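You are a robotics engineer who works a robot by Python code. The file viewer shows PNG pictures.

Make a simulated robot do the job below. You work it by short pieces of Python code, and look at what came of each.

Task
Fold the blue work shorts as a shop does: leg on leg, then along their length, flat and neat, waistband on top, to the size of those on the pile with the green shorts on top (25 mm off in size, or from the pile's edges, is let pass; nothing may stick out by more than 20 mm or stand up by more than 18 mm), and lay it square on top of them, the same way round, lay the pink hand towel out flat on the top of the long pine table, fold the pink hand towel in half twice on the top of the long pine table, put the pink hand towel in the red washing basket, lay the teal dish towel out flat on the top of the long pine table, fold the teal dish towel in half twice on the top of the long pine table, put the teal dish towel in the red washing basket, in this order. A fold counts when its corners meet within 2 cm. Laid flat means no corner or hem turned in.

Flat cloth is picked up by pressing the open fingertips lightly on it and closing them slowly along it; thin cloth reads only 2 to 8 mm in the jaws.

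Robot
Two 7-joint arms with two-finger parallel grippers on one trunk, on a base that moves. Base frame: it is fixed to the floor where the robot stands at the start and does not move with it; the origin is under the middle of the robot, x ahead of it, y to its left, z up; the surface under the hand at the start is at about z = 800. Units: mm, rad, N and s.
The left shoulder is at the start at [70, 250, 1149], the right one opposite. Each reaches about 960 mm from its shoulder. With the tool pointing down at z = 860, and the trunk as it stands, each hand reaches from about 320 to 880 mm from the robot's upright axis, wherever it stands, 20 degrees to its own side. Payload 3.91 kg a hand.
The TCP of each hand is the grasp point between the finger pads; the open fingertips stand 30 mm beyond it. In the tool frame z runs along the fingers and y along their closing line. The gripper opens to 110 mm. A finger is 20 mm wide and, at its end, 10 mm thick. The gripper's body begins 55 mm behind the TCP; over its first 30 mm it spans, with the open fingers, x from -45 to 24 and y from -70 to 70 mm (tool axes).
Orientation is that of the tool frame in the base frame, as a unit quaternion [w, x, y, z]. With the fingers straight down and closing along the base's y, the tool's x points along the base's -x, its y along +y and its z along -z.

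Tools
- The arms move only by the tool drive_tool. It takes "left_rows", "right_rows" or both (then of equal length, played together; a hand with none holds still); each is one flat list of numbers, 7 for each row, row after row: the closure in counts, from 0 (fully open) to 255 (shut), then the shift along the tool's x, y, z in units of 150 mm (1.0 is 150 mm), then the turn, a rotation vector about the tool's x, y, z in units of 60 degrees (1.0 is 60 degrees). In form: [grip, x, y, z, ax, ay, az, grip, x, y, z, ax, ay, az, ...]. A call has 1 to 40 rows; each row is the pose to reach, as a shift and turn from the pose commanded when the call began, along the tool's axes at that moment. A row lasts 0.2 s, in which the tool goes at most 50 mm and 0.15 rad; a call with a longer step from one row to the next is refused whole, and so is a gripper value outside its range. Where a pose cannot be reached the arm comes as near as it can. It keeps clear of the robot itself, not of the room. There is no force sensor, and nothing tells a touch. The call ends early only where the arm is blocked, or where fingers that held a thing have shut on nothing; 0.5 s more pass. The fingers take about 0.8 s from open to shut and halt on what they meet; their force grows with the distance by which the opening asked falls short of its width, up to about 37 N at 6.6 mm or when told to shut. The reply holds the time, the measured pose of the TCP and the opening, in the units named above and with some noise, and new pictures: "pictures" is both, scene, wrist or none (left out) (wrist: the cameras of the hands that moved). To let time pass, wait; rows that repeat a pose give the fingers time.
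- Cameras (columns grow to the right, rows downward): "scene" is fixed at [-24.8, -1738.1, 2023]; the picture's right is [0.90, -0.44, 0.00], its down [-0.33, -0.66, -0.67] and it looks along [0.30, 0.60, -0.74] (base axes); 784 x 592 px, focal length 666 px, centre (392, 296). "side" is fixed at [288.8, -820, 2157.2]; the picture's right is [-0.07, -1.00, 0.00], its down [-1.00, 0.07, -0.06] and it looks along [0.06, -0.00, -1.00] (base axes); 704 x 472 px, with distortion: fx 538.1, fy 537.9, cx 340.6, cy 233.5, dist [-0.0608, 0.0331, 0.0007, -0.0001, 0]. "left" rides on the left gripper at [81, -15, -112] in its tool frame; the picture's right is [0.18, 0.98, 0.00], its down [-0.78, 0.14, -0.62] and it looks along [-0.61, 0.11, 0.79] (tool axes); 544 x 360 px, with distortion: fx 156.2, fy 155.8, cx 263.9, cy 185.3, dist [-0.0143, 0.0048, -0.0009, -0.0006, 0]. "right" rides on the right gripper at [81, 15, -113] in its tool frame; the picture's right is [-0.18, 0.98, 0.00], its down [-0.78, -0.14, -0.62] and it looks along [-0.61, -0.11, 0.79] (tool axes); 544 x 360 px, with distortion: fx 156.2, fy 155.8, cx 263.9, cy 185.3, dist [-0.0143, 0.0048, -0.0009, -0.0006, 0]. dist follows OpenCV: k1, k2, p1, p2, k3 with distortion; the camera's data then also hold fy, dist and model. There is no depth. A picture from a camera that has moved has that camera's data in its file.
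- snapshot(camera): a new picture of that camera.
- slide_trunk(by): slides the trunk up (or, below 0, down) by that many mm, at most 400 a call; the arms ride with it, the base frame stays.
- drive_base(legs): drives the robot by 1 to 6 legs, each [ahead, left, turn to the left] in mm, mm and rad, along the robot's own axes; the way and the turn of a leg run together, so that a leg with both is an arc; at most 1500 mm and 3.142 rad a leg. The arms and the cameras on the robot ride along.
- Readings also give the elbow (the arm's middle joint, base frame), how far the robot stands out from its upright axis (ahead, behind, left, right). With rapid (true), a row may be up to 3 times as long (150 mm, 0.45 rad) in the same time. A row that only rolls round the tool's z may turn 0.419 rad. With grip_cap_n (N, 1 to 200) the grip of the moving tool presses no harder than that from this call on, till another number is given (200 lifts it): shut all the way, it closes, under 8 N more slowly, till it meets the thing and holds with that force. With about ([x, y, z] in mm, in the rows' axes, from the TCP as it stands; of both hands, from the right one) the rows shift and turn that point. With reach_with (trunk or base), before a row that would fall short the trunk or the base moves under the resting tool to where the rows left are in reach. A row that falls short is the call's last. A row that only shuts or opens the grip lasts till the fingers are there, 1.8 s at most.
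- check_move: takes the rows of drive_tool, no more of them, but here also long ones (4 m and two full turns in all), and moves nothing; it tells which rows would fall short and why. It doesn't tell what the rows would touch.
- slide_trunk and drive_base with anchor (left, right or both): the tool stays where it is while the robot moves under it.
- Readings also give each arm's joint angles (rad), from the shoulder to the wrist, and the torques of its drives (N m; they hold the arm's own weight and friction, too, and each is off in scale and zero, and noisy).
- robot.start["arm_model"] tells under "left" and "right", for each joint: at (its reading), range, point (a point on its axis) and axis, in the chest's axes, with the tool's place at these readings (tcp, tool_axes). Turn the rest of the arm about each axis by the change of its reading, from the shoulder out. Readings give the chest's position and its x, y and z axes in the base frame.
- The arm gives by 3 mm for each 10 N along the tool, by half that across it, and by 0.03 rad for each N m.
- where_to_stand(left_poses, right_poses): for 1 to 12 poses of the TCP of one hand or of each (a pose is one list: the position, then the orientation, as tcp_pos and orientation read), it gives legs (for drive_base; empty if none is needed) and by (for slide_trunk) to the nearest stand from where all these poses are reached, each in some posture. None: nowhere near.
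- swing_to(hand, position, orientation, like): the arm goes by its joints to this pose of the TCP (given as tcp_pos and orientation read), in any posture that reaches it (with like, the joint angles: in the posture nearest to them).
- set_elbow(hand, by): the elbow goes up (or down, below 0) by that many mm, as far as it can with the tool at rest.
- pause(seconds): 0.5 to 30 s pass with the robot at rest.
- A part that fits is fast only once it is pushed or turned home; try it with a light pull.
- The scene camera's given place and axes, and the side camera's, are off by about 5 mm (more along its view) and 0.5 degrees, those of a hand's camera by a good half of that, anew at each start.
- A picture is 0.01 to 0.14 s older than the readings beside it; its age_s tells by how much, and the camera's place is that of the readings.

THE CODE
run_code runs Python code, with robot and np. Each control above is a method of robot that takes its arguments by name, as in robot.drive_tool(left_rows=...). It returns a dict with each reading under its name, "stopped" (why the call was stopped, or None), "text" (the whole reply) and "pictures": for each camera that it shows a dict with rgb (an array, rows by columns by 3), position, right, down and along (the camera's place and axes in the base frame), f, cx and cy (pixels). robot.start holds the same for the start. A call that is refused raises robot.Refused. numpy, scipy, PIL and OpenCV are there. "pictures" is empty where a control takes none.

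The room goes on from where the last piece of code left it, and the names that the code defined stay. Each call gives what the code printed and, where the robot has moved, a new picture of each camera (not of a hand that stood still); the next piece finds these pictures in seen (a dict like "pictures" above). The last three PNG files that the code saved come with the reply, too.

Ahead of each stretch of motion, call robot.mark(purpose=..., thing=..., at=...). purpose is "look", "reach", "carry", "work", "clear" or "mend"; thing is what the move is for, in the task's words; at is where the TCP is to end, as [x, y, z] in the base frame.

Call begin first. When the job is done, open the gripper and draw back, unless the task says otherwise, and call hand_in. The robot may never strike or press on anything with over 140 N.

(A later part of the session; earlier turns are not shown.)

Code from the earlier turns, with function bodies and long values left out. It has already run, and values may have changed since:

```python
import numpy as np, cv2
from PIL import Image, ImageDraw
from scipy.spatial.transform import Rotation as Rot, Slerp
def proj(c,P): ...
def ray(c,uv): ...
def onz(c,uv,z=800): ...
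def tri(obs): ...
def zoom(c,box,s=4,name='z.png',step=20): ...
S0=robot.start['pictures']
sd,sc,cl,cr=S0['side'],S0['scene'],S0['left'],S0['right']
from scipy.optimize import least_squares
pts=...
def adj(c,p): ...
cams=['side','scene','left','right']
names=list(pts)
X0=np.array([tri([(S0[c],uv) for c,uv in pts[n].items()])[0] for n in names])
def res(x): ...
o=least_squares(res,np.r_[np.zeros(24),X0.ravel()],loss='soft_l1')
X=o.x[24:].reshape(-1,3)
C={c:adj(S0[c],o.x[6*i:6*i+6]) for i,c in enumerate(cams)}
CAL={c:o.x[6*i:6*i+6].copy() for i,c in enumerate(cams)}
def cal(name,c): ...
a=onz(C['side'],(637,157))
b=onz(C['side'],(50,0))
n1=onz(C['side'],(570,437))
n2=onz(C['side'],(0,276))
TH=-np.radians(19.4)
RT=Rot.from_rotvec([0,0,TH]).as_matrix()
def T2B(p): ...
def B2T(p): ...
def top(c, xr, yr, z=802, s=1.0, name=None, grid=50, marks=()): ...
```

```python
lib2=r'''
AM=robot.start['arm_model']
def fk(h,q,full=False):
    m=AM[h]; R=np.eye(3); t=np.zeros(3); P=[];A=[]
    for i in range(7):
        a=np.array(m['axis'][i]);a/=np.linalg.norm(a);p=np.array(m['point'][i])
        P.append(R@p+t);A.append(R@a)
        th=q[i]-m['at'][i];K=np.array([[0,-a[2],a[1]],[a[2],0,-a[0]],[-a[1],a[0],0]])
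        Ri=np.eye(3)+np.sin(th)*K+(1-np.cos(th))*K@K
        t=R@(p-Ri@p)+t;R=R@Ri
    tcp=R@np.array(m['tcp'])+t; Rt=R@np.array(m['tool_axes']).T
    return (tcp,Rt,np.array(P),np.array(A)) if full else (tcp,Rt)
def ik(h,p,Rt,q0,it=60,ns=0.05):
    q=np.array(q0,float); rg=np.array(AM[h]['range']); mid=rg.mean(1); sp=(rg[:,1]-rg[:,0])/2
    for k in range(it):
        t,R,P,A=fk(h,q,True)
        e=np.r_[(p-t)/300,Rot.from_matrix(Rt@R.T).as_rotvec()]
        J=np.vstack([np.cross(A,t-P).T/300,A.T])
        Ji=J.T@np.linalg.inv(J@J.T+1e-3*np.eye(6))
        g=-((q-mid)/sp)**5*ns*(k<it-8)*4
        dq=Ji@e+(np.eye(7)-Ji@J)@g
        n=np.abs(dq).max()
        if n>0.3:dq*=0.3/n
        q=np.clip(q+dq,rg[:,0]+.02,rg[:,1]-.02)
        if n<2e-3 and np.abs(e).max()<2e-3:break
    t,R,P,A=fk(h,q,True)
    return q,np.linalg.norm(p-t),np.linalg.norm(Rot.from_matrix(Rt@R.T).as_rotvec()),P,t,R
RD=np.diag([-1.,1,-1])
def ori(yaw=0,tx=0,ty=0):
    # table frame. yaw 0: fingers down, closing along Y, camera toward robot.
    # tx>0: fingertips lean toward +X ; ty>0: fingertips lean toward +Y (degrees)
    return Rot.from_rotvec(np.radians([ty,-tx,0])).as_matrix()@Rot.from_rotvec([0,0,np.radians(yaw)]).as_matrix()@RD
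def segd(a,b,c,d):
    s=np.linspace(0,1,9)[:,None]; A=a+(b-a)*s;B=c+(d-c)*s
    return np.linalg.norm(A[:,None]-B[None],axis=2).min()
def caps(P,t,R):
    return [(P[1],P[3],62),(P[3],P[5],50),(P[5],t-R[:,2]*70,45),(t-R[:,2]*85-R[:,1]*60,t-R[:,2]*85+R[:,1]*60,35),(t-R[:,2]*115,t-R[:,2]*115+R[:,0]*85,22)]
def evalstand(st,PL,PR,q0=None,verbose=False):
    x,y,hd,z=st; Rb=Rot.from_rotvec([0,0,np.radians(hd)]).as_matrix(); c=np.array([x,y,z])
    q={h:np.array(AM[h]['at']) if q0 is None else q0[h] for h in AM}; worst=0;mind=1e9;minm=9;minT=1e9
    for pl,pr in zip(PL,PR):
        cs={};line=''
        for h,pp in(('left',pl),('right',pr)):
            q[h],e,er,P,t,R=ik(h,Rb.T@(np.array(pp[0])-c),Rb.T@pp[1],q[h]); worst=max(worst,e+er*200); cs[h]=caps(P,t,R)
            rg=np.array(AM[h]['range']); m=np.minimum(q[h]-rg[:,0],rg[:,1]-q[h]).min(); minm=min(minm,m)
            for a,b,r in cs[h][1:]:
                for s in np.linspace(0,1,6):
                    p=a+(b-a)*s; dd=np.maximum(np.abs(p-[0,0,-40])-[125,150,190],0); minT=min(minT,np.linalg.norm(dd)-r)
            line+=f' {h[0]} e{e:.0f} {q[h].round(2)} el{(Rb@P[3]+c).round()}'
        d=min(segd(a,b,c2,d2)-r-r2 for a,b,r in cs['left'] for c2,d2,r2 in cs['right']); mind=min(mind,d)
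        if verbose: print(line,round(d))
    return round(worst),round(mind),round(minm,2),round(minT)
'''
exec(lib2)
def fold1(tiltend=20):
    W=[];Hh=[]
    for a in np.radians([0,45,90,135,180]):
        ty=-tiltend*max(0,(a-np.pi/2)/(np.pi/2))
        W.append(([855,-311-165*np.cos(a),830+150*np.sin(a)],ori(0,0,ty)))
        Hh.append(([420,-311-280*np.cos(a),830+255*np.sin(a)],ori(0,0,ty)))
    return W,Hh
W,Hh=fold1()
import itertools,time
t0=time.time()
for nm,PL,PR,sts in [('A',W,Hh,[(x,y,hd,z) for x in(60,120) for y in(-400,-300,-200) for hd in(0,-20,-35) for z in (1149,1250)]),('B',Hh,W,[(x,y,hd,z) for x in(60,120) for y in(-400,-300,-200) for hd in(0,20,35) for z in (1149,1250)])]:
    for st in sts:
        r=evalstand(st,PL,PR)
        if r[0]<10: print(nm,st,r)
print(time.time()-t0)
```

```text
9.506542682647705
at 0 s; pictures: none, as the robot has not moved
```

```python
print(evalstand((120,-300,-20,1149),W,Hh,verbose=True))
print(evalstand((120,-300,0,1149),W,Hh,verbose=True))
print(evalstand((120,-300,20,1149),Hh,W,verbose=True))
def q_of(R):
    x=Rot.from_matrix(R).as_quat(); return [float(x[3]),float(x[0]),float(x[1]),float(x[2])]
def R_of(q): return Rot.from_quat([q[1],q[2],q[3],q[0]]).as_matrix()
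def bp(p): return [float(v) for v in T2B(p[0])]+q_of(RT@p[1])
for a,b in((W,Hh),(Hh,W)):
    r=robot.where_to_stand(left_poses=[bp(p) for p in a],right_poses=[bp(p) for p in b]); print(r['text'])
```

```text
l e0 [ 1.37  0.18 -1.54  0.86  1.42 -1.44  1.04] el[ 652. -170. 1070.] r e26 [-1.13  2.55  0.67  2.31  1.35 -0.84  1.34] el[ 318. -863. 1281.] 288
 l e0 [ 1.53  0.34 -1.56  1.09  1.54 -1.55  1.1 ] el[ 668. -108. 1134.] r e12 [-0.99  2.55  1.16  2.37  1.88 -1.17  1.31] el[ 297. -851. 1333.] 274
 l e0 [ 1.63  0.62 -1.61  1.34  1.62 -1.57  1.07] el[ 659.    3. 1168.] r e164 [-0.93  2.55  1.48  2.21  2.1  -1.19  1.63] el[ 285. -845. 1354.] 291
 l e0 [ 1.48  0.93 -1.5   1.5   1.62 -1.43  0.9 ] el[ 612.  119. 1127.] r e383 [-1.01  2.55  1.49  2.17  1.93 -1.15  2.11] el[ 299. -850. 1333.] 304
 l e0 [ 1.11  1.02 -1.26  1.45  1.61 -1.23  0.69] el[ 574.  156. 1054.] r e542 [-1.13  2.55  1.32  2.23  1.59 -1.25  2.63] el[ 319. -858. 1292.] 323
(833, 274, np.float64(0.02), 132)
 l e89 [ 1.36 -0.29 -1.51  0.35  1.36 -1.43  0.76] el[ 555. -183. 1072.] r e15 [ 0.57  1.28 -1.04  2.49  1.07 -1.52  1.19] el[ 265. -927. 1047.] 307
 l e15 [ 1.51 -0.38 -1.38  0.24  1.35 -1.57  0.64] el[ 550. -215. 1131.] r e44 [ 1.79  1.04 -1.59  2.49  1.78 -1.56  1.57] el[ 402. -882. 1200.] 156
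 l e0 [ 1.59  0.03 -1.55  0.84  1.57 -1.6   0.81] el[ 587.  -56. 1158.] r e0 [ 2.02  0.34 -1.54  2.29  2.02 -1.43  1.93] el[ 531. -662. 1320.] 103
 l e0 [ 1.49  0.35 -1.49  1.09  1.61 -1.47  0.73] el[ 567.   72. 1120.] r e0 [ 1.93 -0.28 -1.67  1.75  1.96 -1.48  1.96] el[ 542. -419. 1283.] -15
 l e0 [ 1.25  0.45 -1.34  1.06  1.58 -1.32  0.54] el[ 538.  109. 1038.] r e89 [ 1.26 -0.38 -1.74  1.31  1.42 -1.82  1.88] el[ 533. -381. 1037.] 12
(118, -15, np.float64(0.02), 68)
 l e194 [ 0.93 -0.38 -1.66  1.36  1.01 -1.77  1.65] el[426. -99. 930.] r e22 [-1.13  2.43  0.47  1.45  2.11 -0.85  0.71] el[ 624. -649. 1267.] 189
 l e86 [ 1.89 -0.38 -1.57  1.6   1.85 -1.4   1.77] el[ 477.  -80. 1266.] r e0 [-1.06  2.42  0.65  1.49  2.05 -1.09  0.81] el[ 613. -657. 1288.] 16
 l e0 [ 2.   -0.02 -1.5   2.03  1.99 -1.43  1.69] el[ 446.   56. 1319.] r e18 [-1.13  2.55  0.89  1.37  2.03 -1.24  0.96] el[ 633. -602. 1284.] 77
 l e0 [ 1.77  0.63 -1.61  2.36  1.78 -1.34  1.37] el[ 329.  279. 1217.] r e192 [-1.13  2.55  0.96  1.23  1.97 -1.33  1.11] el[ 633. -601. 1285.] 288
 l e0 [ 1.1   0.95 -1.5   2.27  1.37 -1.23  0.94] el[ 199.  330. 1037.] r e315 [-1.13  2.55  0.87  1.18  1.93 -1.29  1.23] el[ 633. -602. 1284.] 376
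(426, 16, np.float64(0.02), 51)
legs: None
by: None
legs: None
by: None
at 0 s; pictures: scene, side
```

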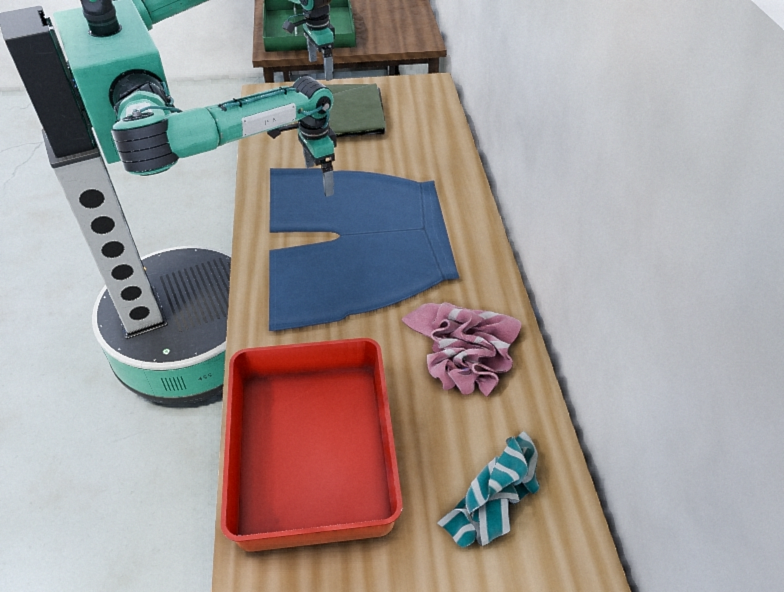

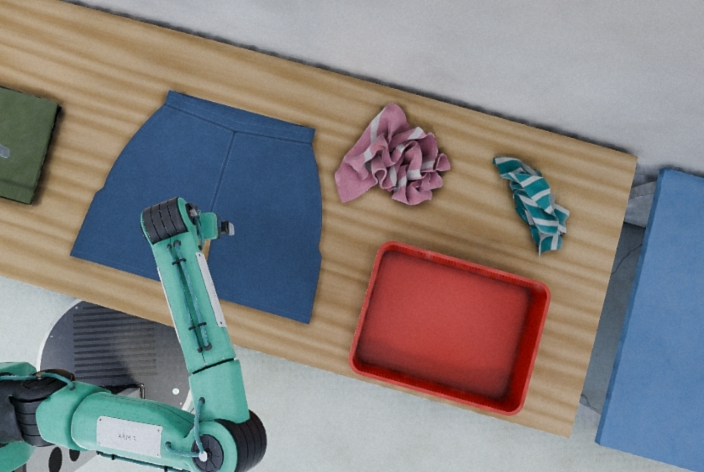

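```python
QN={'left':np.array([1.5,0.6,-1.5,1.7,1.6,-1.5,1.2]),'right':np.array([1.5,0.6,-1.5,1.7,1.6,-1.5,1.2])}
def fold1(tiltend=15,txw=20,txh=-15):
    W=[];Hh=[]
    for a in np.radians([0,60,120,180]):
        ty=-tiltend*max(0,(a-np.pi/2)/(np.pi/2))
        W.append(([850,-311-165*np.cos(a),830+150*np.sin(a)],ori(0,txw,ty)))
        Hh.append(([425,-311-280*np.cos(a),830+255*np.sin(a)],ori(0,txh,ty)))
    return W,Hh
W,Hh=fold1()
t0=time.time();out=[]
for nm,PL,PR,sts in [('A',W,Hh,[(x,y,hd,z) for x in(40,100) for y in(-300,-200,-100,0) for hd in(-10,-25,-40) for z in (1149,1280)]),('B',Hh,W,[(x,y,hd,z) for x in(40,100) for y in(-600,-500,-400,-300) for hd in(10,25,40) for z in (1149,1280)])]:
    for st in sts:
        r=evalstand(st,PL,PR,QN); out.append((r[0],nm,st,r))
for o_ in sorted(out,key=lambda a:a[0])[:25]: print(o_)
print(time.time()-t0)
```

```text
(44, 'B', (100, -500, 25, 1149), (44, 77, np.float64(0.08), 74))
(55, 'B', (100, -600, 40, 1149), (55, 105, np.float64(0.09), 70))
(71, 'B', (100, -500, 40, 1280), (71, 109, np.float64(0.02), 93))
(80, 'B', (40, -500, 25, 1149), (80, 70, np.float64(0.02), 134))
(81, 'B', (100, -500, 25, 1280), (81, 118, np.float64(0.12), 108))
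(88, 'B', (40, -600, 40, 1149), (88, 101, np.float64(0.02), 125))
(92, 'B', (100, -600, 40, 1280), (92, 155, np.float64(0.12), 104))
(93, 'B', (40, -400, 10, 1149), (93, 28, np.float64(0.07), 172))
(99, 'A', (40, -100, -25, 1280), (99, 80, np.float64(0.02), 166))
(102, 'B', (100, -400, 10, 1149), (102, 44, np.float64(0.08), 113))
(104, 'A', (40, 0, -40, 1280), (104, 129, np.float64(0.02), 158))
(108, 'B', (100, -500, 40, 1149), (108, 71, np.float64(0.02), 83))
(110, 'B', (100, -400, 25, 1280), (110, 80, np.float64(0.02), 79))
(115, 'A', (100, -100, -40, 1280), (115, 125, np.float64(0.02), 100))
(121, 'A', (40, -200, -10, 1149), (121, 21, np.float64(0.02), 174))
(122, 'B', (40, -500, 25, 1280), (122, 88, np.float64(0.06), 157))
(129, 'B', (100, -400, 25, 1149), (129, 47, np.float64(0.02), 79))
(131, 'B', (40, -600, 40, 1280), (131, 131, np.float64(0.04), 149))
(134, 'A', (40, -200, -10, 1280), (134, 19, np.float64(0.02), 174))
(146, 'A', (100, -100, -40, 1149), (146, 87, np.float64(0.02), 91))
(149, 'B', (40, -500, 40, 1280), (149, 104, np.float64(0.02), 141))
(149, 'B', (100, -400, 10, 1280), (149, 70, np.float64(0.1), 113))
(151, 'B', (100, -300, 10, 1149), (151, 21, np.float64(0.02), 104))
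(155, 'B', (100, -600, 25, 1149), (155, 124, np.float64(0.02), 104))
(156, 'B', (40, -500, 40, 1149), (156, 80, np.float64(0.02), 141))
8.657341003417969
at 0 s; pictures: none, as the robot has not moved
```

```python
def f1(angs,txw=20,txh=0,tiltend=25,xw=850,xh=425):
    W=[];Hh=[]
    for a in np.radians(angs):
        ty=-tiltend*max(0,(a-np.pi/2)/(np.pi/2))
        W.append(([xw,-311-165*np.cos(a),830+140*np.sin(a)],ori(0,txw,ty)))
        Hh.append(([xh,-311-280*np.cos(a),830+245*np.sin(a)],ori(0,txh,ty)))
    return W,Hh
for angs,ys in(([0,45,90],(-700,-620,-540)),([90,135,180],(-450,-370,-290,-210))):
    W,Hh=f1(angs); out=[]
    for st in [(x,y,hd,z) for x in(40,90) for y in ys for hd in(0,10,20,30) for z in (1149,1230)]:
        r=evalstand(st,Hh,W,QN); out.append((r[0],st,r))
    for o_ in sorted(out,key=lambda a:(a[0],-a[2][2]))[:14]: print(o_)
    print()
# fold 2
def f2(angs,txs=15,txe=0):
    L=[];R=[]
    for a in np.radians(angs):
        tx=txs+(txe-txs)*a/np.pi
        p=[601+240*np.cos(a),0,830+200*np.sin(a)]
        L.append(([p[0],-135,p[2]],ori(-90,tx,0)));R.append(([p[0],-290,p[2]],ori(90,tx,0)))
    return L,R
L,R=f2([0,60,120,180]); out=[]
for st in [(x,y,hd,z) for x in(0,40,90) for y in (-290,-210) for hd in(0,10) for z in (1149,1230)]:
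    r=evalstand(st,L,R,QN); print(st,r)
```

```text
(0, (90, -620, 30, 1230), (0, 145, np.float64(0.33), 97))
(0, (90, -620, 30, 1149), (0, 127, np.float64(0.31), 84))
(0, (40, -620, 30, 1230), (0, 123, np.float64(0.3), 137))
(0, (40, -620, 30, 1149), (0, 113, np.float64(0.28), 127))
(0, (40, -540, 20, 1230), (0, 88, np.float64(0.27), 128))
(0, (40, -540, 20, 1149), (0, 78, np.float64(0.25), 117))
(0, (90, -540, 20, 1149), (0, 93, np.float64(0.25), 70))
(0, (90, -620, 20, 1149), (0, 130, np.float64(0.24), 98))
(0, (90, -540, 20, 1230), (0, 111, np.float64(0.24), 86))
(0, (90, -700, 30, 1149), (0, 164, np.float64(0.23), 124))
(0, (90, -620, 20, 1230), (0, 137, np.float64(0.21), 110))
(0, (90, -540, 10, 1149), (0, 91, np.float64(0.17), 90))
(0, (90, -540, 30, 1230), (0, 106, np.float64(0.15), 66))
(0, (40, -540, 30, 1230), (0, 95, np.float64(0.12), 108))

(0, (90, -370, 30, 1149), (0, 118, np.float64(0.38), 99))
(0, (90, -370, 30, 1230), (0, 126, np.float64(0.38), 99))
(0, (40, -370, 30, 1149), (0, 124, np.float64(0.37), 142))
(0, (40, -290, 20, 1149), (0, 95, np.float64(0.34), 128))
(0, (40, -210, 10, 1149), (0, 64, np.float64(0.28), 131))
(0, (90, -290, 20, 1149), (0, 91, np.float64(0.25), 81))
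(0, (90, -290, 20, 1230), (0, 97, np.float64(0.25), 81))
(0, (90, -290, 30, 1149), (0, 61, np.float64(0.2), 59))
(0, (40, -290, 30, 1149), (0, 75, np.float64(0.18), 104))
(0, (90, -290, 30, 1230), (0, 71, np.float64(0.18), 59))
(0, (90, -210, 10, 1149), (0, 64, np.float64(0.17), 82))
(0, (90, -210, 10, 1230), (0, 68, np.float64(0.17), 82))
(0, (40, -290, 30, 1230), (0, 81, np.float64(0.16), 104))
(0, (90, -210, 20, 1149), (0, 41, np.float64(0.15), 59))

(0, -290, 0, 1149) (9, 55, np.float64(0.14), 141)
(0, -290, 0, 1230) (1479, 65, np.float64(0.02), 156)
(0, -290, 10, 1149) (26, 55, np.float64(0.26), 136)
(0, -290, 10, 1230) (46, 55, np.float64(0.27), 156)
(0, -210, 0, 1149) (0, 55, np.float64(0.25), 141)
(0, -210, 0, 1230) (8, 55, np.float64(0.12), 160)
(0, -210, 10, 1149) (1336, 65, np.float64(0.02), 123)
(0, -210, 10, 1230) (1478, 74, np.float64(0.02), 144)
(40, -290, 0, 1149) (0, 55, np.float64(0.07), 101)
(40, -290, 0, 1230) (0, 55, np.float64(0.19), 125)
(40, -290, 10, 1149) (0, 55, np.float64(0.18), 97)
(40, -290, 10, 1230) (0, 55, np.float64(0.22), 122)
(40, -210, 0, 1149) (0, 55, np.float64(0.15), 101)
(40, -210, 0, 1230) (0, 55, np.float64(0.27), 125)
(40, -210, 10, 1149) (0, 55, np.float64(0.04), 83)
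(40, -210, 10, 1230) (21, 55, np.float64(0.17), 111)
(90, -290, 0, 1149) (40, 55, np.float64(0.02), 51)
(90, -290, 0, 1230) (0, 55, np.float64(0.09), 86)
(90, -290, 10, 1149) (0, 55, np.float64(0.06), 48)
(90, -290, 10, 1230) (0, 55, np.float64(0.19), 84)
(90, -210, 0, 1149) (0, 55, np.float64(0.05), 51)
(90, -210, 0, 1230) (0, 55, np.float64(0.17), 86)
(90, -210, 10, 1149) (45, 48, np.float64(0.02), 61)
(90, -210, 10, 1230) (0, 55, np.float64(0.08), 74)
at 0 s; pictures: none, as the robot has not moved
```

```python
lib3=r'''
from scipy.interpolate import PchipInterpolator
HS=('left','right')
cmd={}; grip={'left':110.,'right':110.}; last={}
def sync(r,hs=HS):
    for h in hs: cmd[h]=(B2T(r[h+'_tcp_pos']),RT.T@R_of(r[h+'_orientation']))
def keep(r):
    last.clear(); last.update(r); return r
def show(r=None):
    r=r or last
    for h in HS:
        p=B2T(r[h+'_tcp_pos']); R=RT.T@R_of(r[h+'_orientation'])
        print(h,p.round(1),'dev',(p-cmd[h][0]).round(1),'rot',np.round(np.degrees(Rot.from_matrix(R@cmd[h][1].T).as_rotvec()),1),'w',r[h+'_gripper_width'],'q',np.round(r[h+'_joint angles'],2),'tq',np.round(r[h+'_joint torques'],1),'el',B2T(r[h+'_elbow']).round())
    b=r['robot x, y, heading']; print('t',r['time_s'],'stopped',r['stopped'],'base',B2T([b[0],b[1],0])[:2].round(),round(np.degrees(b[2]-TH),1),'chest z',r['chest position'][2])
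def cnt(w): return float(np.clip(round(255*(1-w/110)),0,255))
def plan(L=None,R=None,n=None,v=42,w=0.125,ease=True):
    # waypoints: (pos, Rmat or None, opening or None), table frame
    W={h:x for h,x in(('left',L),('right',R)) if x is not None}
    K=len(next(iter(W.values()))); D={}
    for h,x in W.items():
        P=[cmd[h][0]];Rs=[cmd[h][1]];G=[grip[h]]
        for wp in x:
            wp=list(wp)+[None]*(3-len(wp))
            P.append(P[-1] if wp[0] is None else np.array(wp[0],float)); Rs.append(Rs[-1] if wp[1] is None else wp[1]); G.append(G[-1] if wp[2] is None else wp[2])
        D[h]=(np.array(P),Rs,np.array(G,float))
    if n is None:
        n=[max(max(np.linalg.norm(D[h][0][k+1]-D[h][0][k])/v,Rot.from_matrix(D[h][1][k+1]@D[h][1][k].T).magnitude()/w,0.7) for h in D) for k in range(K)]
        if ease: n[0]+=0.6;n[-1]+=0.9
        auto=True
    else: auto=False
    T=np.r_[0,np.cumsum(n)]; N=int(np.ceil(T[-1]-1e-6))
    while True:
        ts=np.linspace(0,T[-1],N+1); out={}; ok=True
        for h,(P,Rs,G) in D.items():
            if K>1:
                p=PchipInterpolator(T,P)(ts)
            else:
                s=ts/T[-1]
                if ease and N>2:
                    vv=np.minimum(1,np.minimum(np.arange(N)+1,N-np.arange(N)-0.2)/2.0); s=np.r_[0,np.cumsum(vv)]/vv.sum()
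                p=P[0]+(P[1]-P[0])*s[:,None]
            tt=ts if K>1 else s*T[-1]
            Rr=Slerp(T,Rot.from_matrix(np.array(Rs)))(np.clip(tt,0,T[-1])); g=np.interp(ts,T,G)
            if np.linalg.norm(np.diff(p,axis=0),axis=1).max()>LIM[0] or (Rr[1:]*Rr[:-1].inv()).magnitude().max()>LIM[1]: ok=False
            out[h]=[(p[i],Rr[i].as_matrix(),g[i]) for i in range(1,N+1)]
        if ok: return out
        N+=1
LIM=[49,0.146]
def rows(h,seq):
    p0,R0=cmd[h]; o=[]
    for p,R,g in seq:
        o+=[cnt(g)]+[float(x) for x in R0.T@(p-p0)/150]+[float(x) for x in Rot.from_matrix(R0.T@R).as_rotvec()/(np.pi/3)]
    return o
def check(pl):
    st=max(1,int(np.ceil(len(next(iter(pl.values())))/40)))
    r=robot.check_move(**{h+'_rows':rows(h,s[::-1][::st][::-1]) for h,s in pl.items()}); print('check',len(next(iter(pl.values()))),'rows:',r['text'][:900]); return r
def run(pl,**kw):
    N=len(next(iter(pl.values())))
    for i in range(0,N,40):
        part={h:s[i:i+40] for h,s in pl.items()}
        r=keep(robot.drive_tool(**{h+'_rows':rows(h,s) for h,s in part.items()},**kw))
        for h,s in part.items(): cmd[h]=(s[-1][0],s[-1][1]); grip[h]=s[-1][2]
        bad=[h for h in part if np.linalg.norm(B2T(r[h+'_tcp_pos'])-cmd[h][0])>15]
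        if r['stopped'] or bad:
            print('!!',r['text']); sync(r,list(part)); raise RuntimeError('stopped')
    return r
def go(L=None,R=None,**k):
    kw={a:k.pop(a) for a in list(k) if a in('rapid','grip_cap_n','pictures')}
    return run(plan(L,R,**k),**kw)
def mark(purpose,thing,at): robot.mark(purpose=purpose,thing=thing,at=[float(round(v)) for v in T2B(at)])
def base_to(x,y,hd,anchor=None):
    b=last['robot x, y, heading']; d=T2B([x,y,0])[:2]-np.array(b[:2]); h0=b[2]; dt=np.radians(hd)+TH-h0
    c,s=np.cos(h0),np.sin(h0); d=np.array([c*d[0]+s*d[1],-s*d[0]+c*d[1]])
    if abs(dt)>1e-3:
        A=np.array([[np.sin(dt),-(1-np.cos(dt))],[1-np.cos(dt),np.sin(dt)]])/dt; d=np.linalg.solve(A,d)
    kw={'anchor':anchor} if anchor else {}
    r=keep(robot.drive_base(legs=[[float(d[0]),float(d[1]),float(dt)]],**kw)); sync(r); return r
def snap(n):
    return cal(n,robot.snapshot(camera=n)['pictures'][n])
def stand():
    b=last['robot x, y, heading']; p=B2T([b[0],b[1],0]); return (p[0],p[1],np.degrees(b[2]-TH),last['chest position'][2])
def tT(c,uv,z=802): return B2T(onz(c,uv,z))
def triT(obs):
    P,e=tri(obs); return B2T(P).round(1),e
'''
exec(lib3)
keep(robot.start); sync(robot.start); show()
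mark('reach','blue work shorts',[420,-608,880])
r=base_to(40,-570,20); show()
```

```text
left [ 574.9  148.1 1064.6] dev [0. 0. 0.] rot [0. 0. 0.] w 109.9 q [ 1.73  0.17 -1.51  1.43  1.71 -1.68  1.28] tq [25.6  1.1  7.9 -0.6 -0.4  0.3 -0.1] el [ 337.  433. 1214.]
right [ 544.7 -370.  1066.5] dev [0. 0. 0.] rot [0. 0. 0.] w 109.9 q [ 0.37  2.   -0.36  2.05  1.95 -1.42  0.29] tq [ 6.  19.8  9.  -2.2 -0.3 -0.   0. ] el [ 233. -572. 1305.]
t 0.0 stopped None base [2. 1.] 19.6 chest z 1148.8
left [ 609.1 -426.8 1064.7] dev [0. 0. 0.] rot [0. 0. 0.] w 109.9 q [ 1.73  0.17 -1.51  1.43  1.71 -1.68  1.28] tq [26.1  0.4  8.  -0.8 -0.4  0.2 -0.1] el [ 371. -143. 1214.]
right [ 578.9 -944.8 1067. ] dev [0. 0. 0.] rot [0. 0. 0.] w 109.9 q [ 0.37  2.   -0.36  2.05  1.95 -1.42  0.3 ] tq [ 6.8 20.5  8.6 -2.3 -0.3  0.1  0. ] el [  268. -1148.  1304.]
t 3.4 stopped None base [  36. -578.] 19.4 chest z 1148.8
at 3 s; pictures: scene, right, left, side
```

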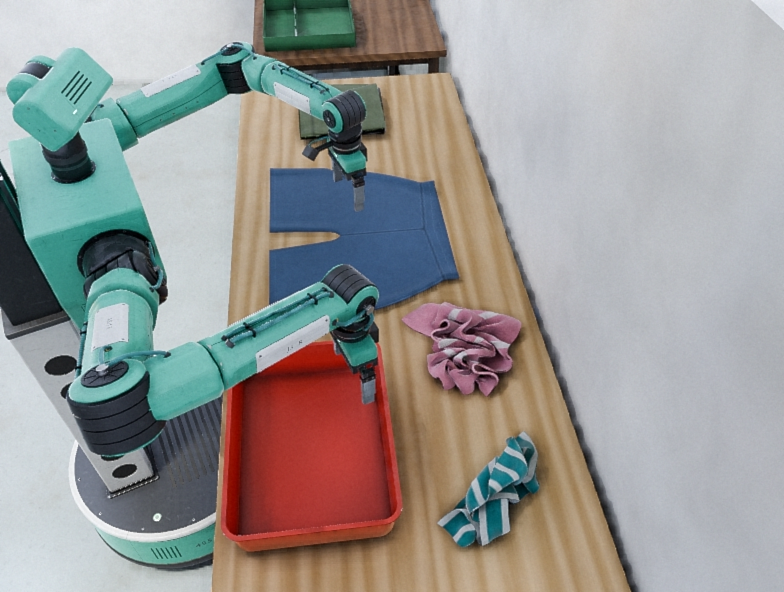

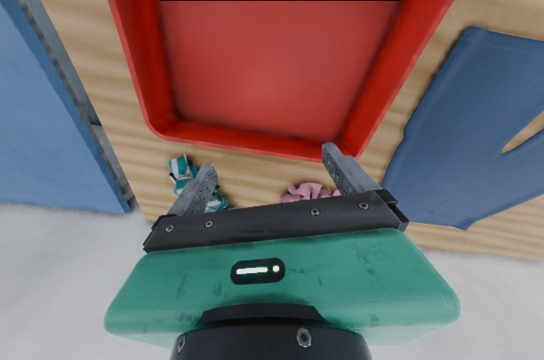

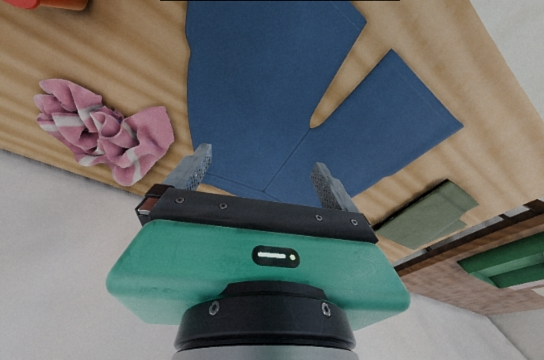

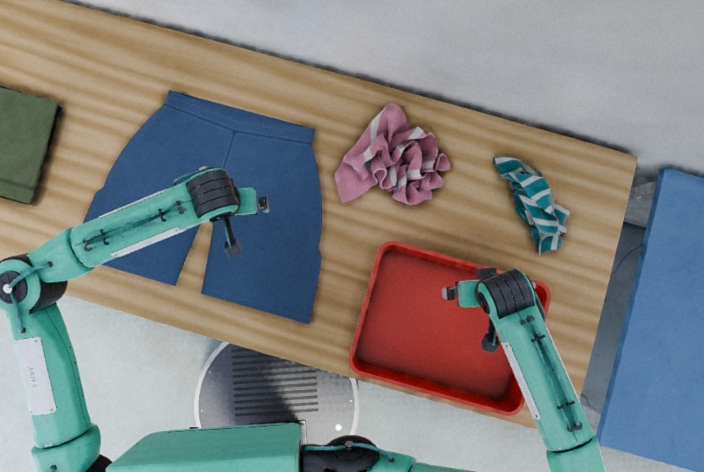

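```python
def tp(tip,R,g=None): return (np.array(tip,float)-30*R[:,2],R,g)
RL=ori(0,0,0);RR=ori(0,20,0)
pl=plan(L=[tp([500,-520,985],ori(8,0,0),70),tp([420,-607,840],RL,44)],R=[tp([745,-660,1000],ori(8,10,0),70),tp([853,-490,840],RR,44)])
r=check(pl)
```

```text
check 16 rows: right hand would fall short: row 13, 14, 15, 16 (row 13: joint 1, 2 at its end (1 is at the shoulder); short by 36.0 mm and 0.035 rad; another posture of the arm reaches the last pose; with reach_with the robot looks for a place from which the rows are in reach)
at 3 s; pictures: scene, side
```

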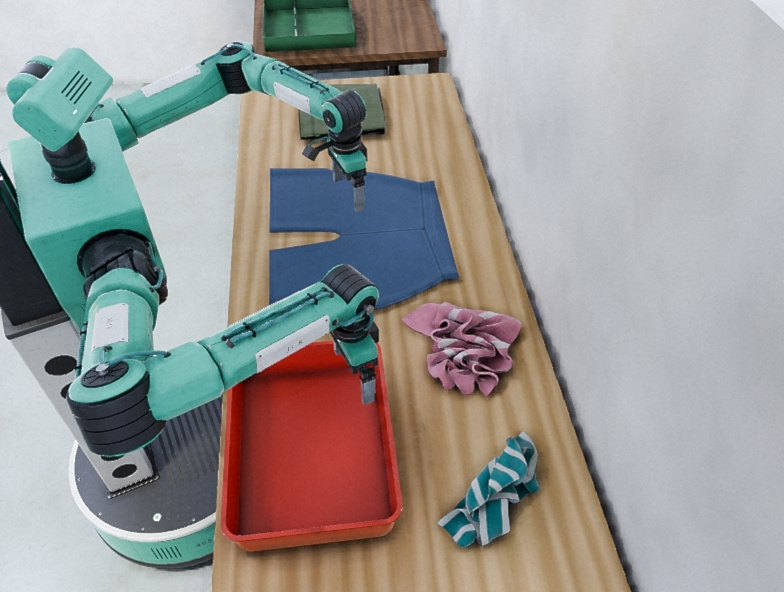

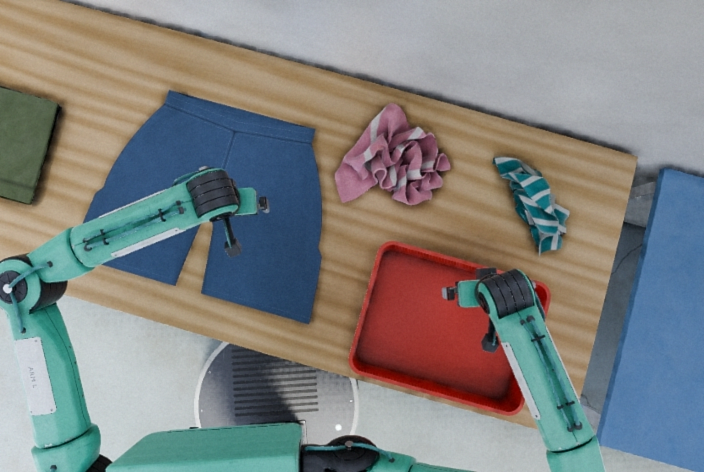

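```python
def ikT(h,p,R,q0=None,st=None):
    x,y,hd,z=st or stand(); Rb=Rot.from_rotvec([0,0,np.radians(hd)]).as_matrix(); c=np.array([x,y,z])
    q,e,er,P,t,Rr=ik(h,Rb.T@(np.array(p,float)-c),Rb.T@R,QN[h] if q0 is None else q0)
    return q,e,er,P@Rb.T+c
def fkT(h,q):
    x,y,hd,z=stand(); Rb=Rot.from_rotvec([0,0,np.radians(hd)]).as_matrix(); t,R,P,A=fk(h,q,True); return Rb@t+[x,y,z],P@Rb.T+[x,y,z]
pm=[770,-640,1030];Rm=ori(8,10,0)
q,e,er,P=ikT('right',pm,Rm); print(q.round(2),e,er,P[3].round())
q0=np.array(last['right_joint angles'])
for s in np.linspace(0,1,6):
    t,P=fkT('right',q0+(q-q0)*s); print(t.round(),P[3].round())
def swing(h,p,R,like=None):
    kw={} if like is None else {'like':[float(v) for v in like]}
    r=keep(robot.swing_to(hand=h,position=[float(v) for v in T2B(p)],orientation=q_of(RT@R),**kw)); cmd[h]=(np.array(p,float),R); return r
mark('reach','blue work shorts',[843,-490,868])
swing('right',pm,Rm,q); show()
PK1=snap('right')
pl=plan(L=[tp([420,-607,840],RL,44)],R=[tp([853,-490,840],RR,44)])
r=check(pl)
zoom(PK1,(120,60,400,220),4,'a.png')
```

```text
[ 1.71  0.81 -1.61  1.54  1.51 -1.55  0.93] 0.007870282731689066 5.5178270029827884e-05 [ 543. -955. 1190.]
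[ 573. -945. 1071.] [  264. -1149.  1305.]
[ 606. -946. 1021.] [  288. -1170.  1212.]
[ 650. -897.  977.] [  346. -1154.  1140.]
[ 697. -815.  960.] [  423. -1106.  1109.]
[ 737. -722.  978.] [  495. -1036.  1127.]
[ 770. -640. 1030.] [ 543. -955. 1190.]
left [ 609.2 -428.2 1064.7] dev [ 0.2 -1.4  0. ] rot [ 0.1  0.  -0. ] w 109.9 q [ 1.74  0.16 -1.51  1.43  1.72 -1.68  1.28] tq [25.3  1.6  8.4 -0.8 -0.4  0.3 -0.1] el [ 372. -144. 1214.]
right [ 769.9 -640.  1030.2] dev [-0.1 -0.   0.2] rot [-0.  -0.  -0.1] w 109.9 q [ 1.68  0.82 -1.54  1.57  1.49 -1.6   0.95] tq [23.2  0.1 10.3  0.5 -0.3 -0.   0. ] el [ 545. -957. 1180.]
t 7.4 stopped None base [  36. -578.] 19.4 chest z 1147.3
check 10 rows: every row is in reach
at 7 s; pictures: scene, right, side, a.png
```

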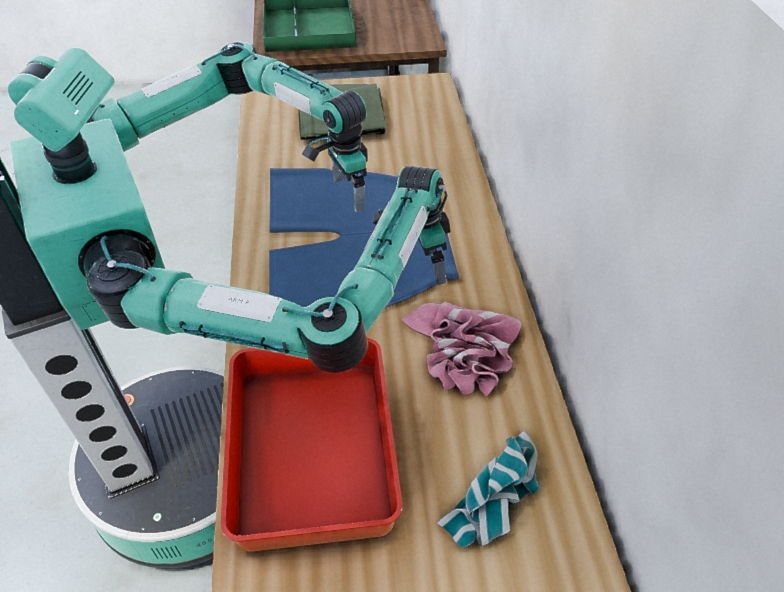

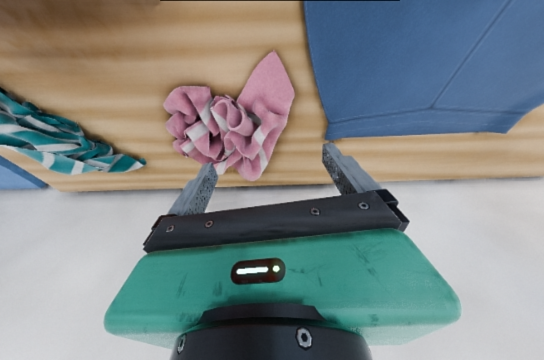

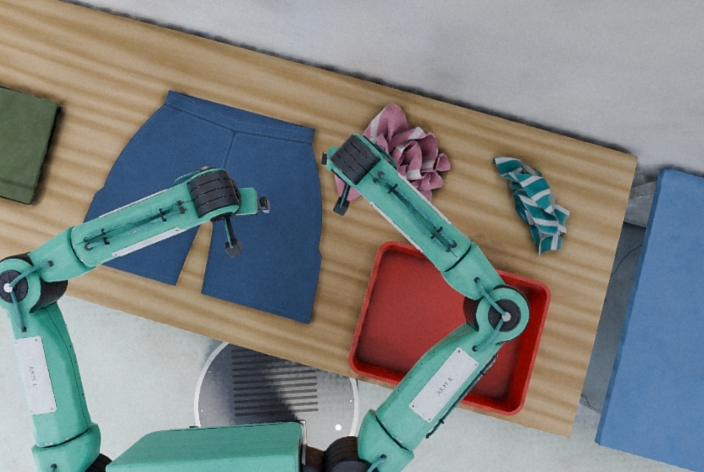

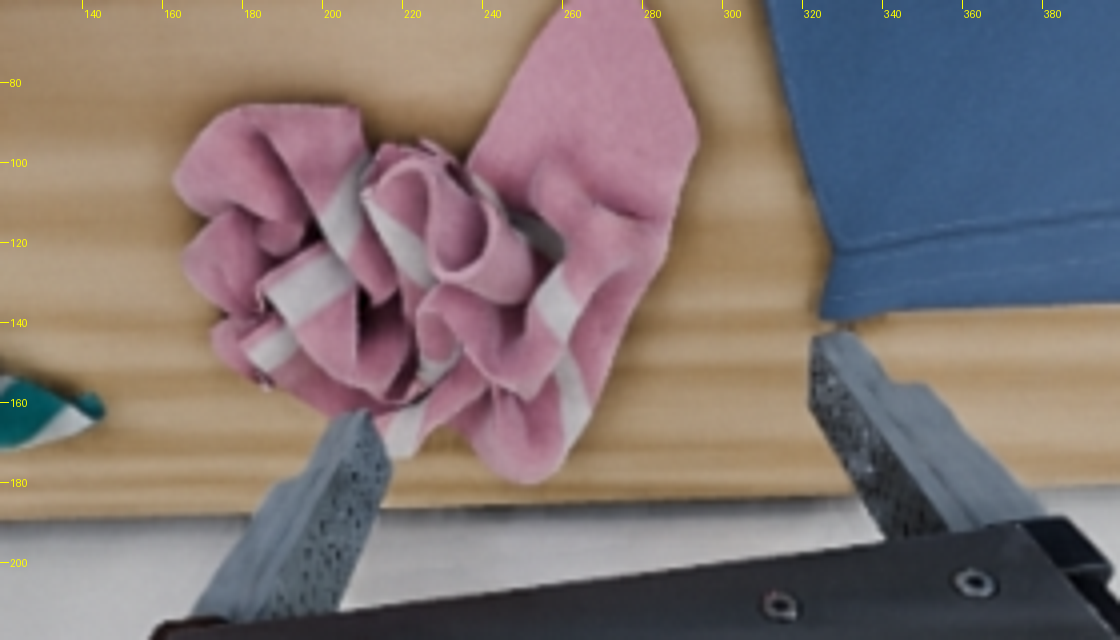

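```python
run(pl); show()
A1={h:snap(h) for h in HS}
zoom(A1['left'],(150,60,400,220),4,'a.png',10)
zoom(A1['right'],(150,60,400,220),4,'b.png',10)
```

```text
left [ 419.5 -607.5  870.3] dev [-0.5 -0.5  0.3] rot [0.  0.  0.3] w 44.1 q [ 1.48 -0.1  -1.74  1.84  1.44 -1.45  1.61] tq [19.8 -1.   7.8  1.8 -0.4  0.4 -0.1] el [ 408. -241. 1111.]
right [ 842.8 -489.6  867.8] dev [ 0.   0.4 -0.4] rot [0.1 0.  0.4] w 44.1 q [ 1.45  0.42 -1.62  1.15  1.19 -1.27  1.14] tq [28.   2.2  9.2  1.6 -0.5  0.1  0. ] el [ 581. -803. 1103.]
t 10.4 stopped None base [  36. -578.] 19.4 chest z 1149.7
at 10 s; pictures: scene, right, left, side, a.png, b.png
```

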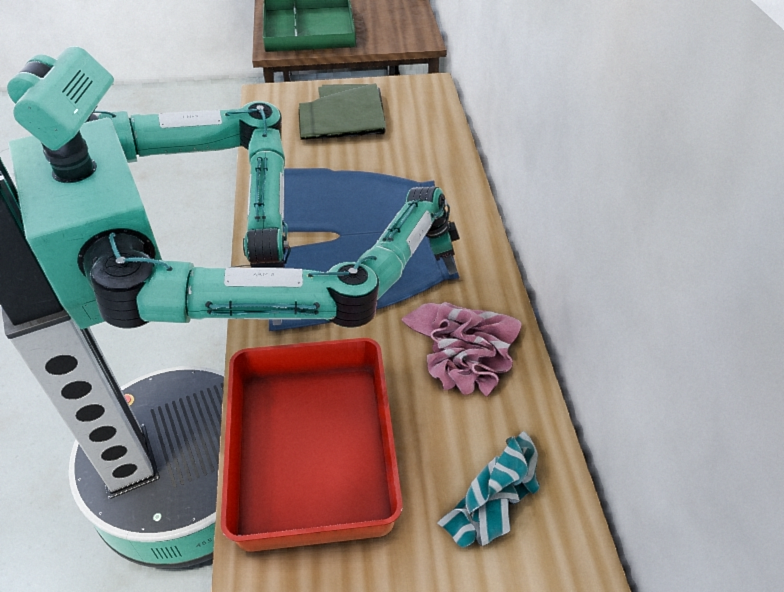

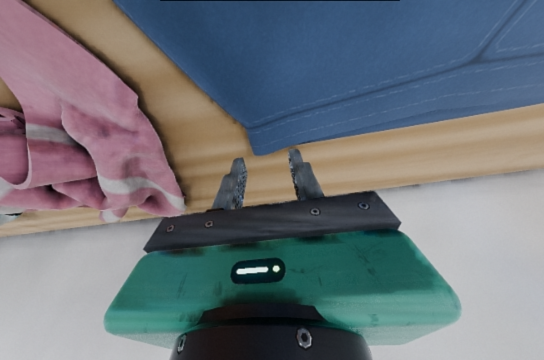

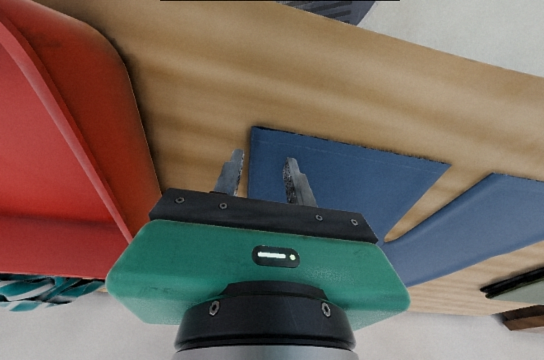

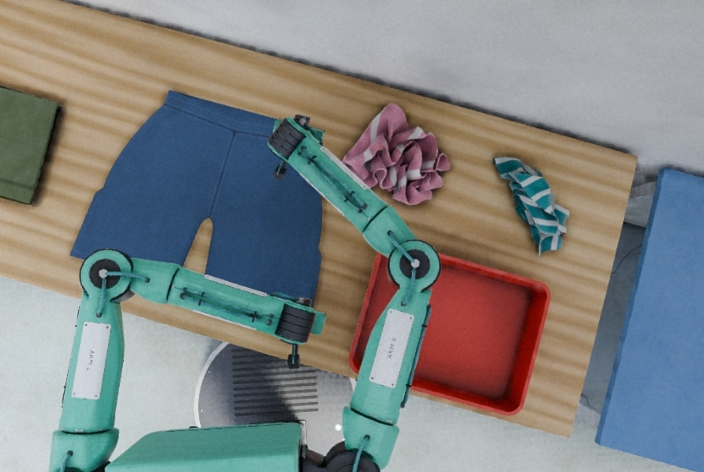

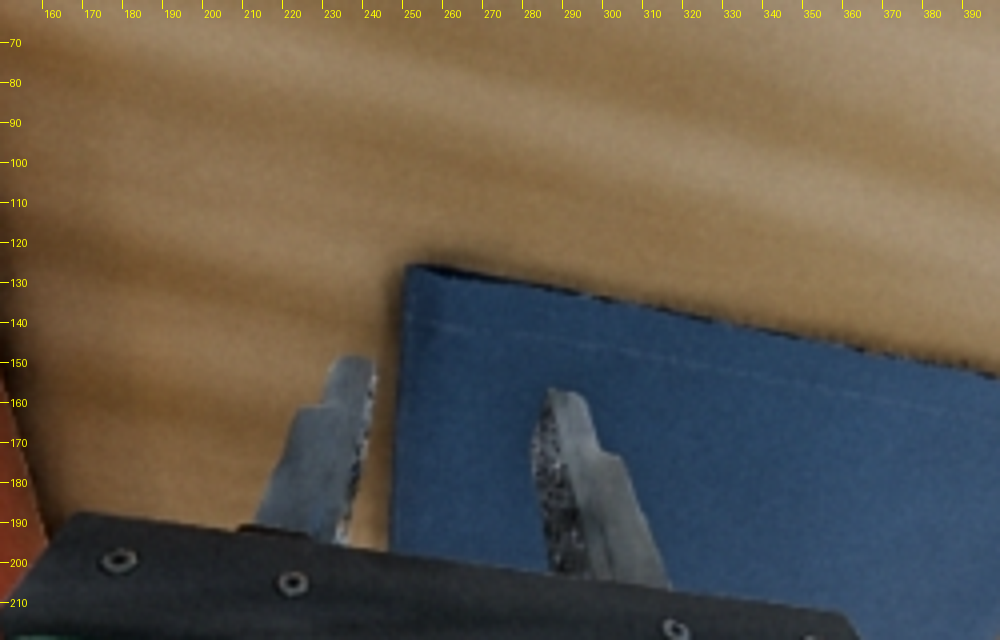

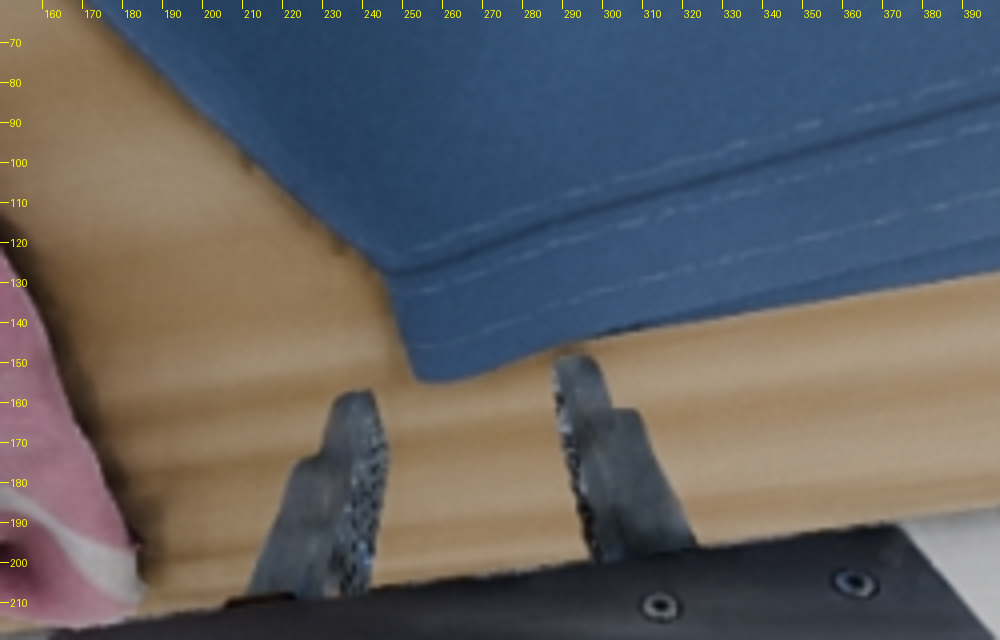

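```python
def toolpt(h,v,r=None):
    r=r or last; return np.array(r[h+'_tcp_pos'])+R_of(r[h+'_orientation'])@np.array(v,float)
for h in HS:
    print(h,[ (v,proj(A1[h],toolpt(h,v)).round(1).tolist()) for v in([10,-22,30],[10,22,30],[5,-22,30],[5,22,30],[10,-32,30],[10,32,30])])
print('hem corner',[tT(A1['left'],(250.8,125.5),z).round(1) for z in(800,808)], tT(A1['left'],(247.5,170),804).round(1))
print('waist corner',[tT(A1['right'],(253.5,154.3),z).round(1) for z in(800,808)], tT(A1['right'],(246,127.5),802).round(1))
sd=snap('side'); 
print('hRi',triT([(A1['left'],(450.5,164)),(C['right'],(294.2,18.2)),(C['scene'],(268.7,249.2))]))
print('hR',triT([(A1['left'],(250.8,125.5)),(C['side'],(308.5,323)),(C['scene'],(268.3,329.7))]))
print('seam',triT([(A1['right'],(474,60)),(PK1,(432.5,108.5)),(C['left'],(25,99.7)),(C['right'],(270.5,199.5))]))
print('wb',triT([(A1['right'],(246,127.5)),(PK1,(327.3,122))]))
zoom(A1['right'],(420,20,544,120),6,'a.png',10);zoom(PK1,(390,70,514,170),6,'b.png',10)
PILE=snap('scene'); top(PILE,(400,900),(0,550),z=824,s=2,name='c.png')
```

```text
left [([10, -22, 30], [242.8, 151.5]), ([10, 22, 30], [285.9, 158.5]), ([5, -22, 30], [242.4, 155.9]), ([5, 22, 30], [284.6, 162.7]), ([10, -32, 30], [232.7, 149.8]), ([10, 32, 30], [295.3, 160.1])]
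right [([10, -22, 30], [240.6, 157.5]), ([10, 22, 30], [283.6, 150.4]), ([5, -22, 30], [241.9, 161.7]), ([5, 22, 30], [284.1, 154.9]), ([10, -32, 30], [231.2, 159.0]), ([10, 32, 30], [293.7, 148.7])]
hem corner [array([ 395.8, -626.1,  800. ]), array([ 393.3, -625.9,  808. ])] [ 453.8 -622.7  804. ]
waist corner [array([ 879.3, -505. ,  800. ]), array([ 871.1, -503.4,  808. ])] [ 834.9 -503.5  802. ]
hRi (array([ 395.9, -342.7,  795.7]), [array([ 4.1, -0.7]), array([-0.4,  0.7]), array([0.7, 0.8])])
hR (array([ 394. , -626.7,  806.4]), [array([-0.7,  0.1]), array([-0.3, -0.2]), array([-0.2,  0.1])])
seam (array([ 809.1, -306.2,  805.7]), [array([1.2, 0.7]), array([-2.2, -1.4]), array([-1.3, -0.1]), array([0.9, 0.6])])
wb (array([ 834.4, -503.8,  801.6]), [array([-0.3, -0.6]), array([0.1, 0.3])])
at 10 s; pictures: a.png, b.png, c.png
```

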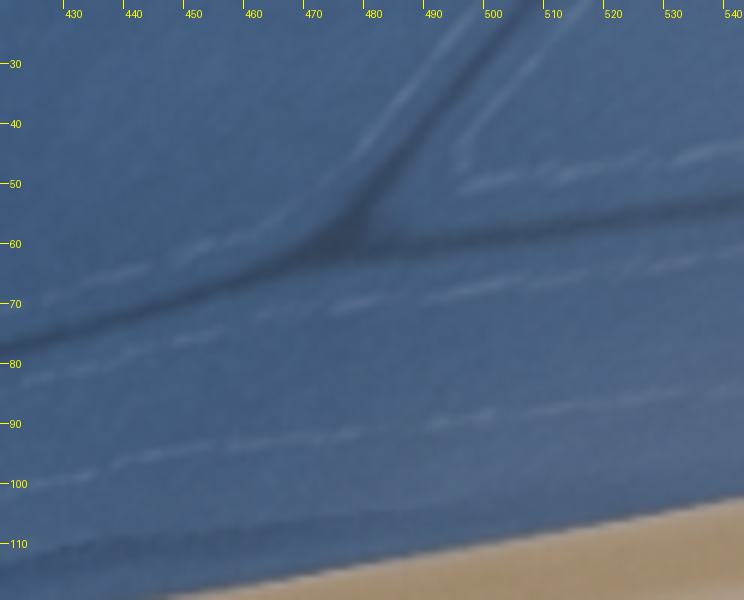

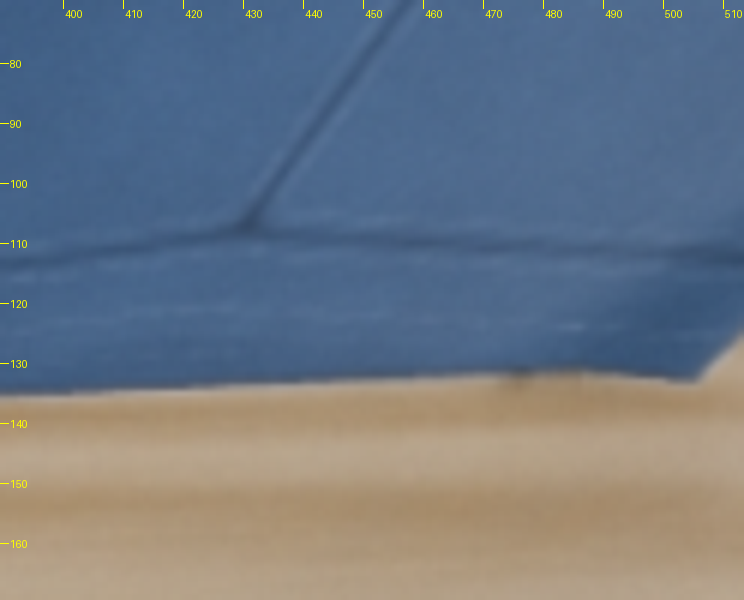

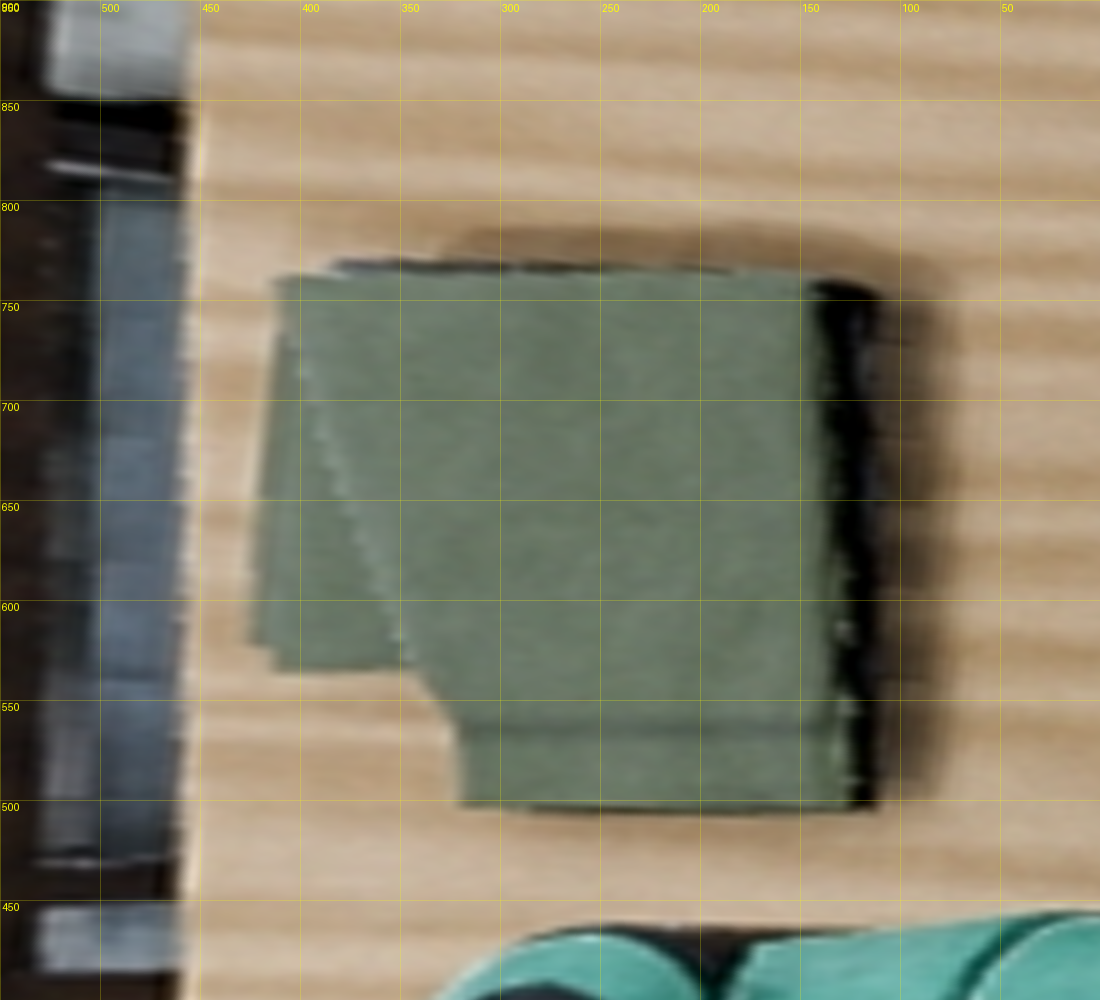

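```python
go(L=[tp([420,-607,797],RL,44)],R=[tp([851,-489,799],RR,44)],n=[5]); show()
A2={h:snap(h) for h in HS}
zoom(A2['left'],(190,100,350,220),6,'a.png',10)
zoom(A2['right'],(190,100,350,220),6,'b.png',10)
```

```text
left [ 419.5 -608.   831.1] dev [-0.5 -1.   4.1] rot [ 0.1 -0.1  0.2] w 44.1 q [ 1.43 -0.1  -1.79  1.8   1.38 -1.41  1.6 ] tq [16.4 -2.5  5.5  1.8 -0.4  0.8 -0.1] el [ 406. -244. 1088.]
right [ 840.6 -488.9  833.4] dev [-0.1  0.1  6.2] rot [ 0.5 -0.1 -0.3] w 43.8 q [ 1.41  0.41 -1.66  1.12  1.18 -1.21  1.16] tq [20.2 -0.4  5.6  2.   0.3 -0.1  0. ] el [ 579. -798. 1088.]
t 11.6 stopped None base [  36. -578.] 19.4 chest z 1148.3
at 12 s; pictures: scene, right, left, side, a.png, b.png
```

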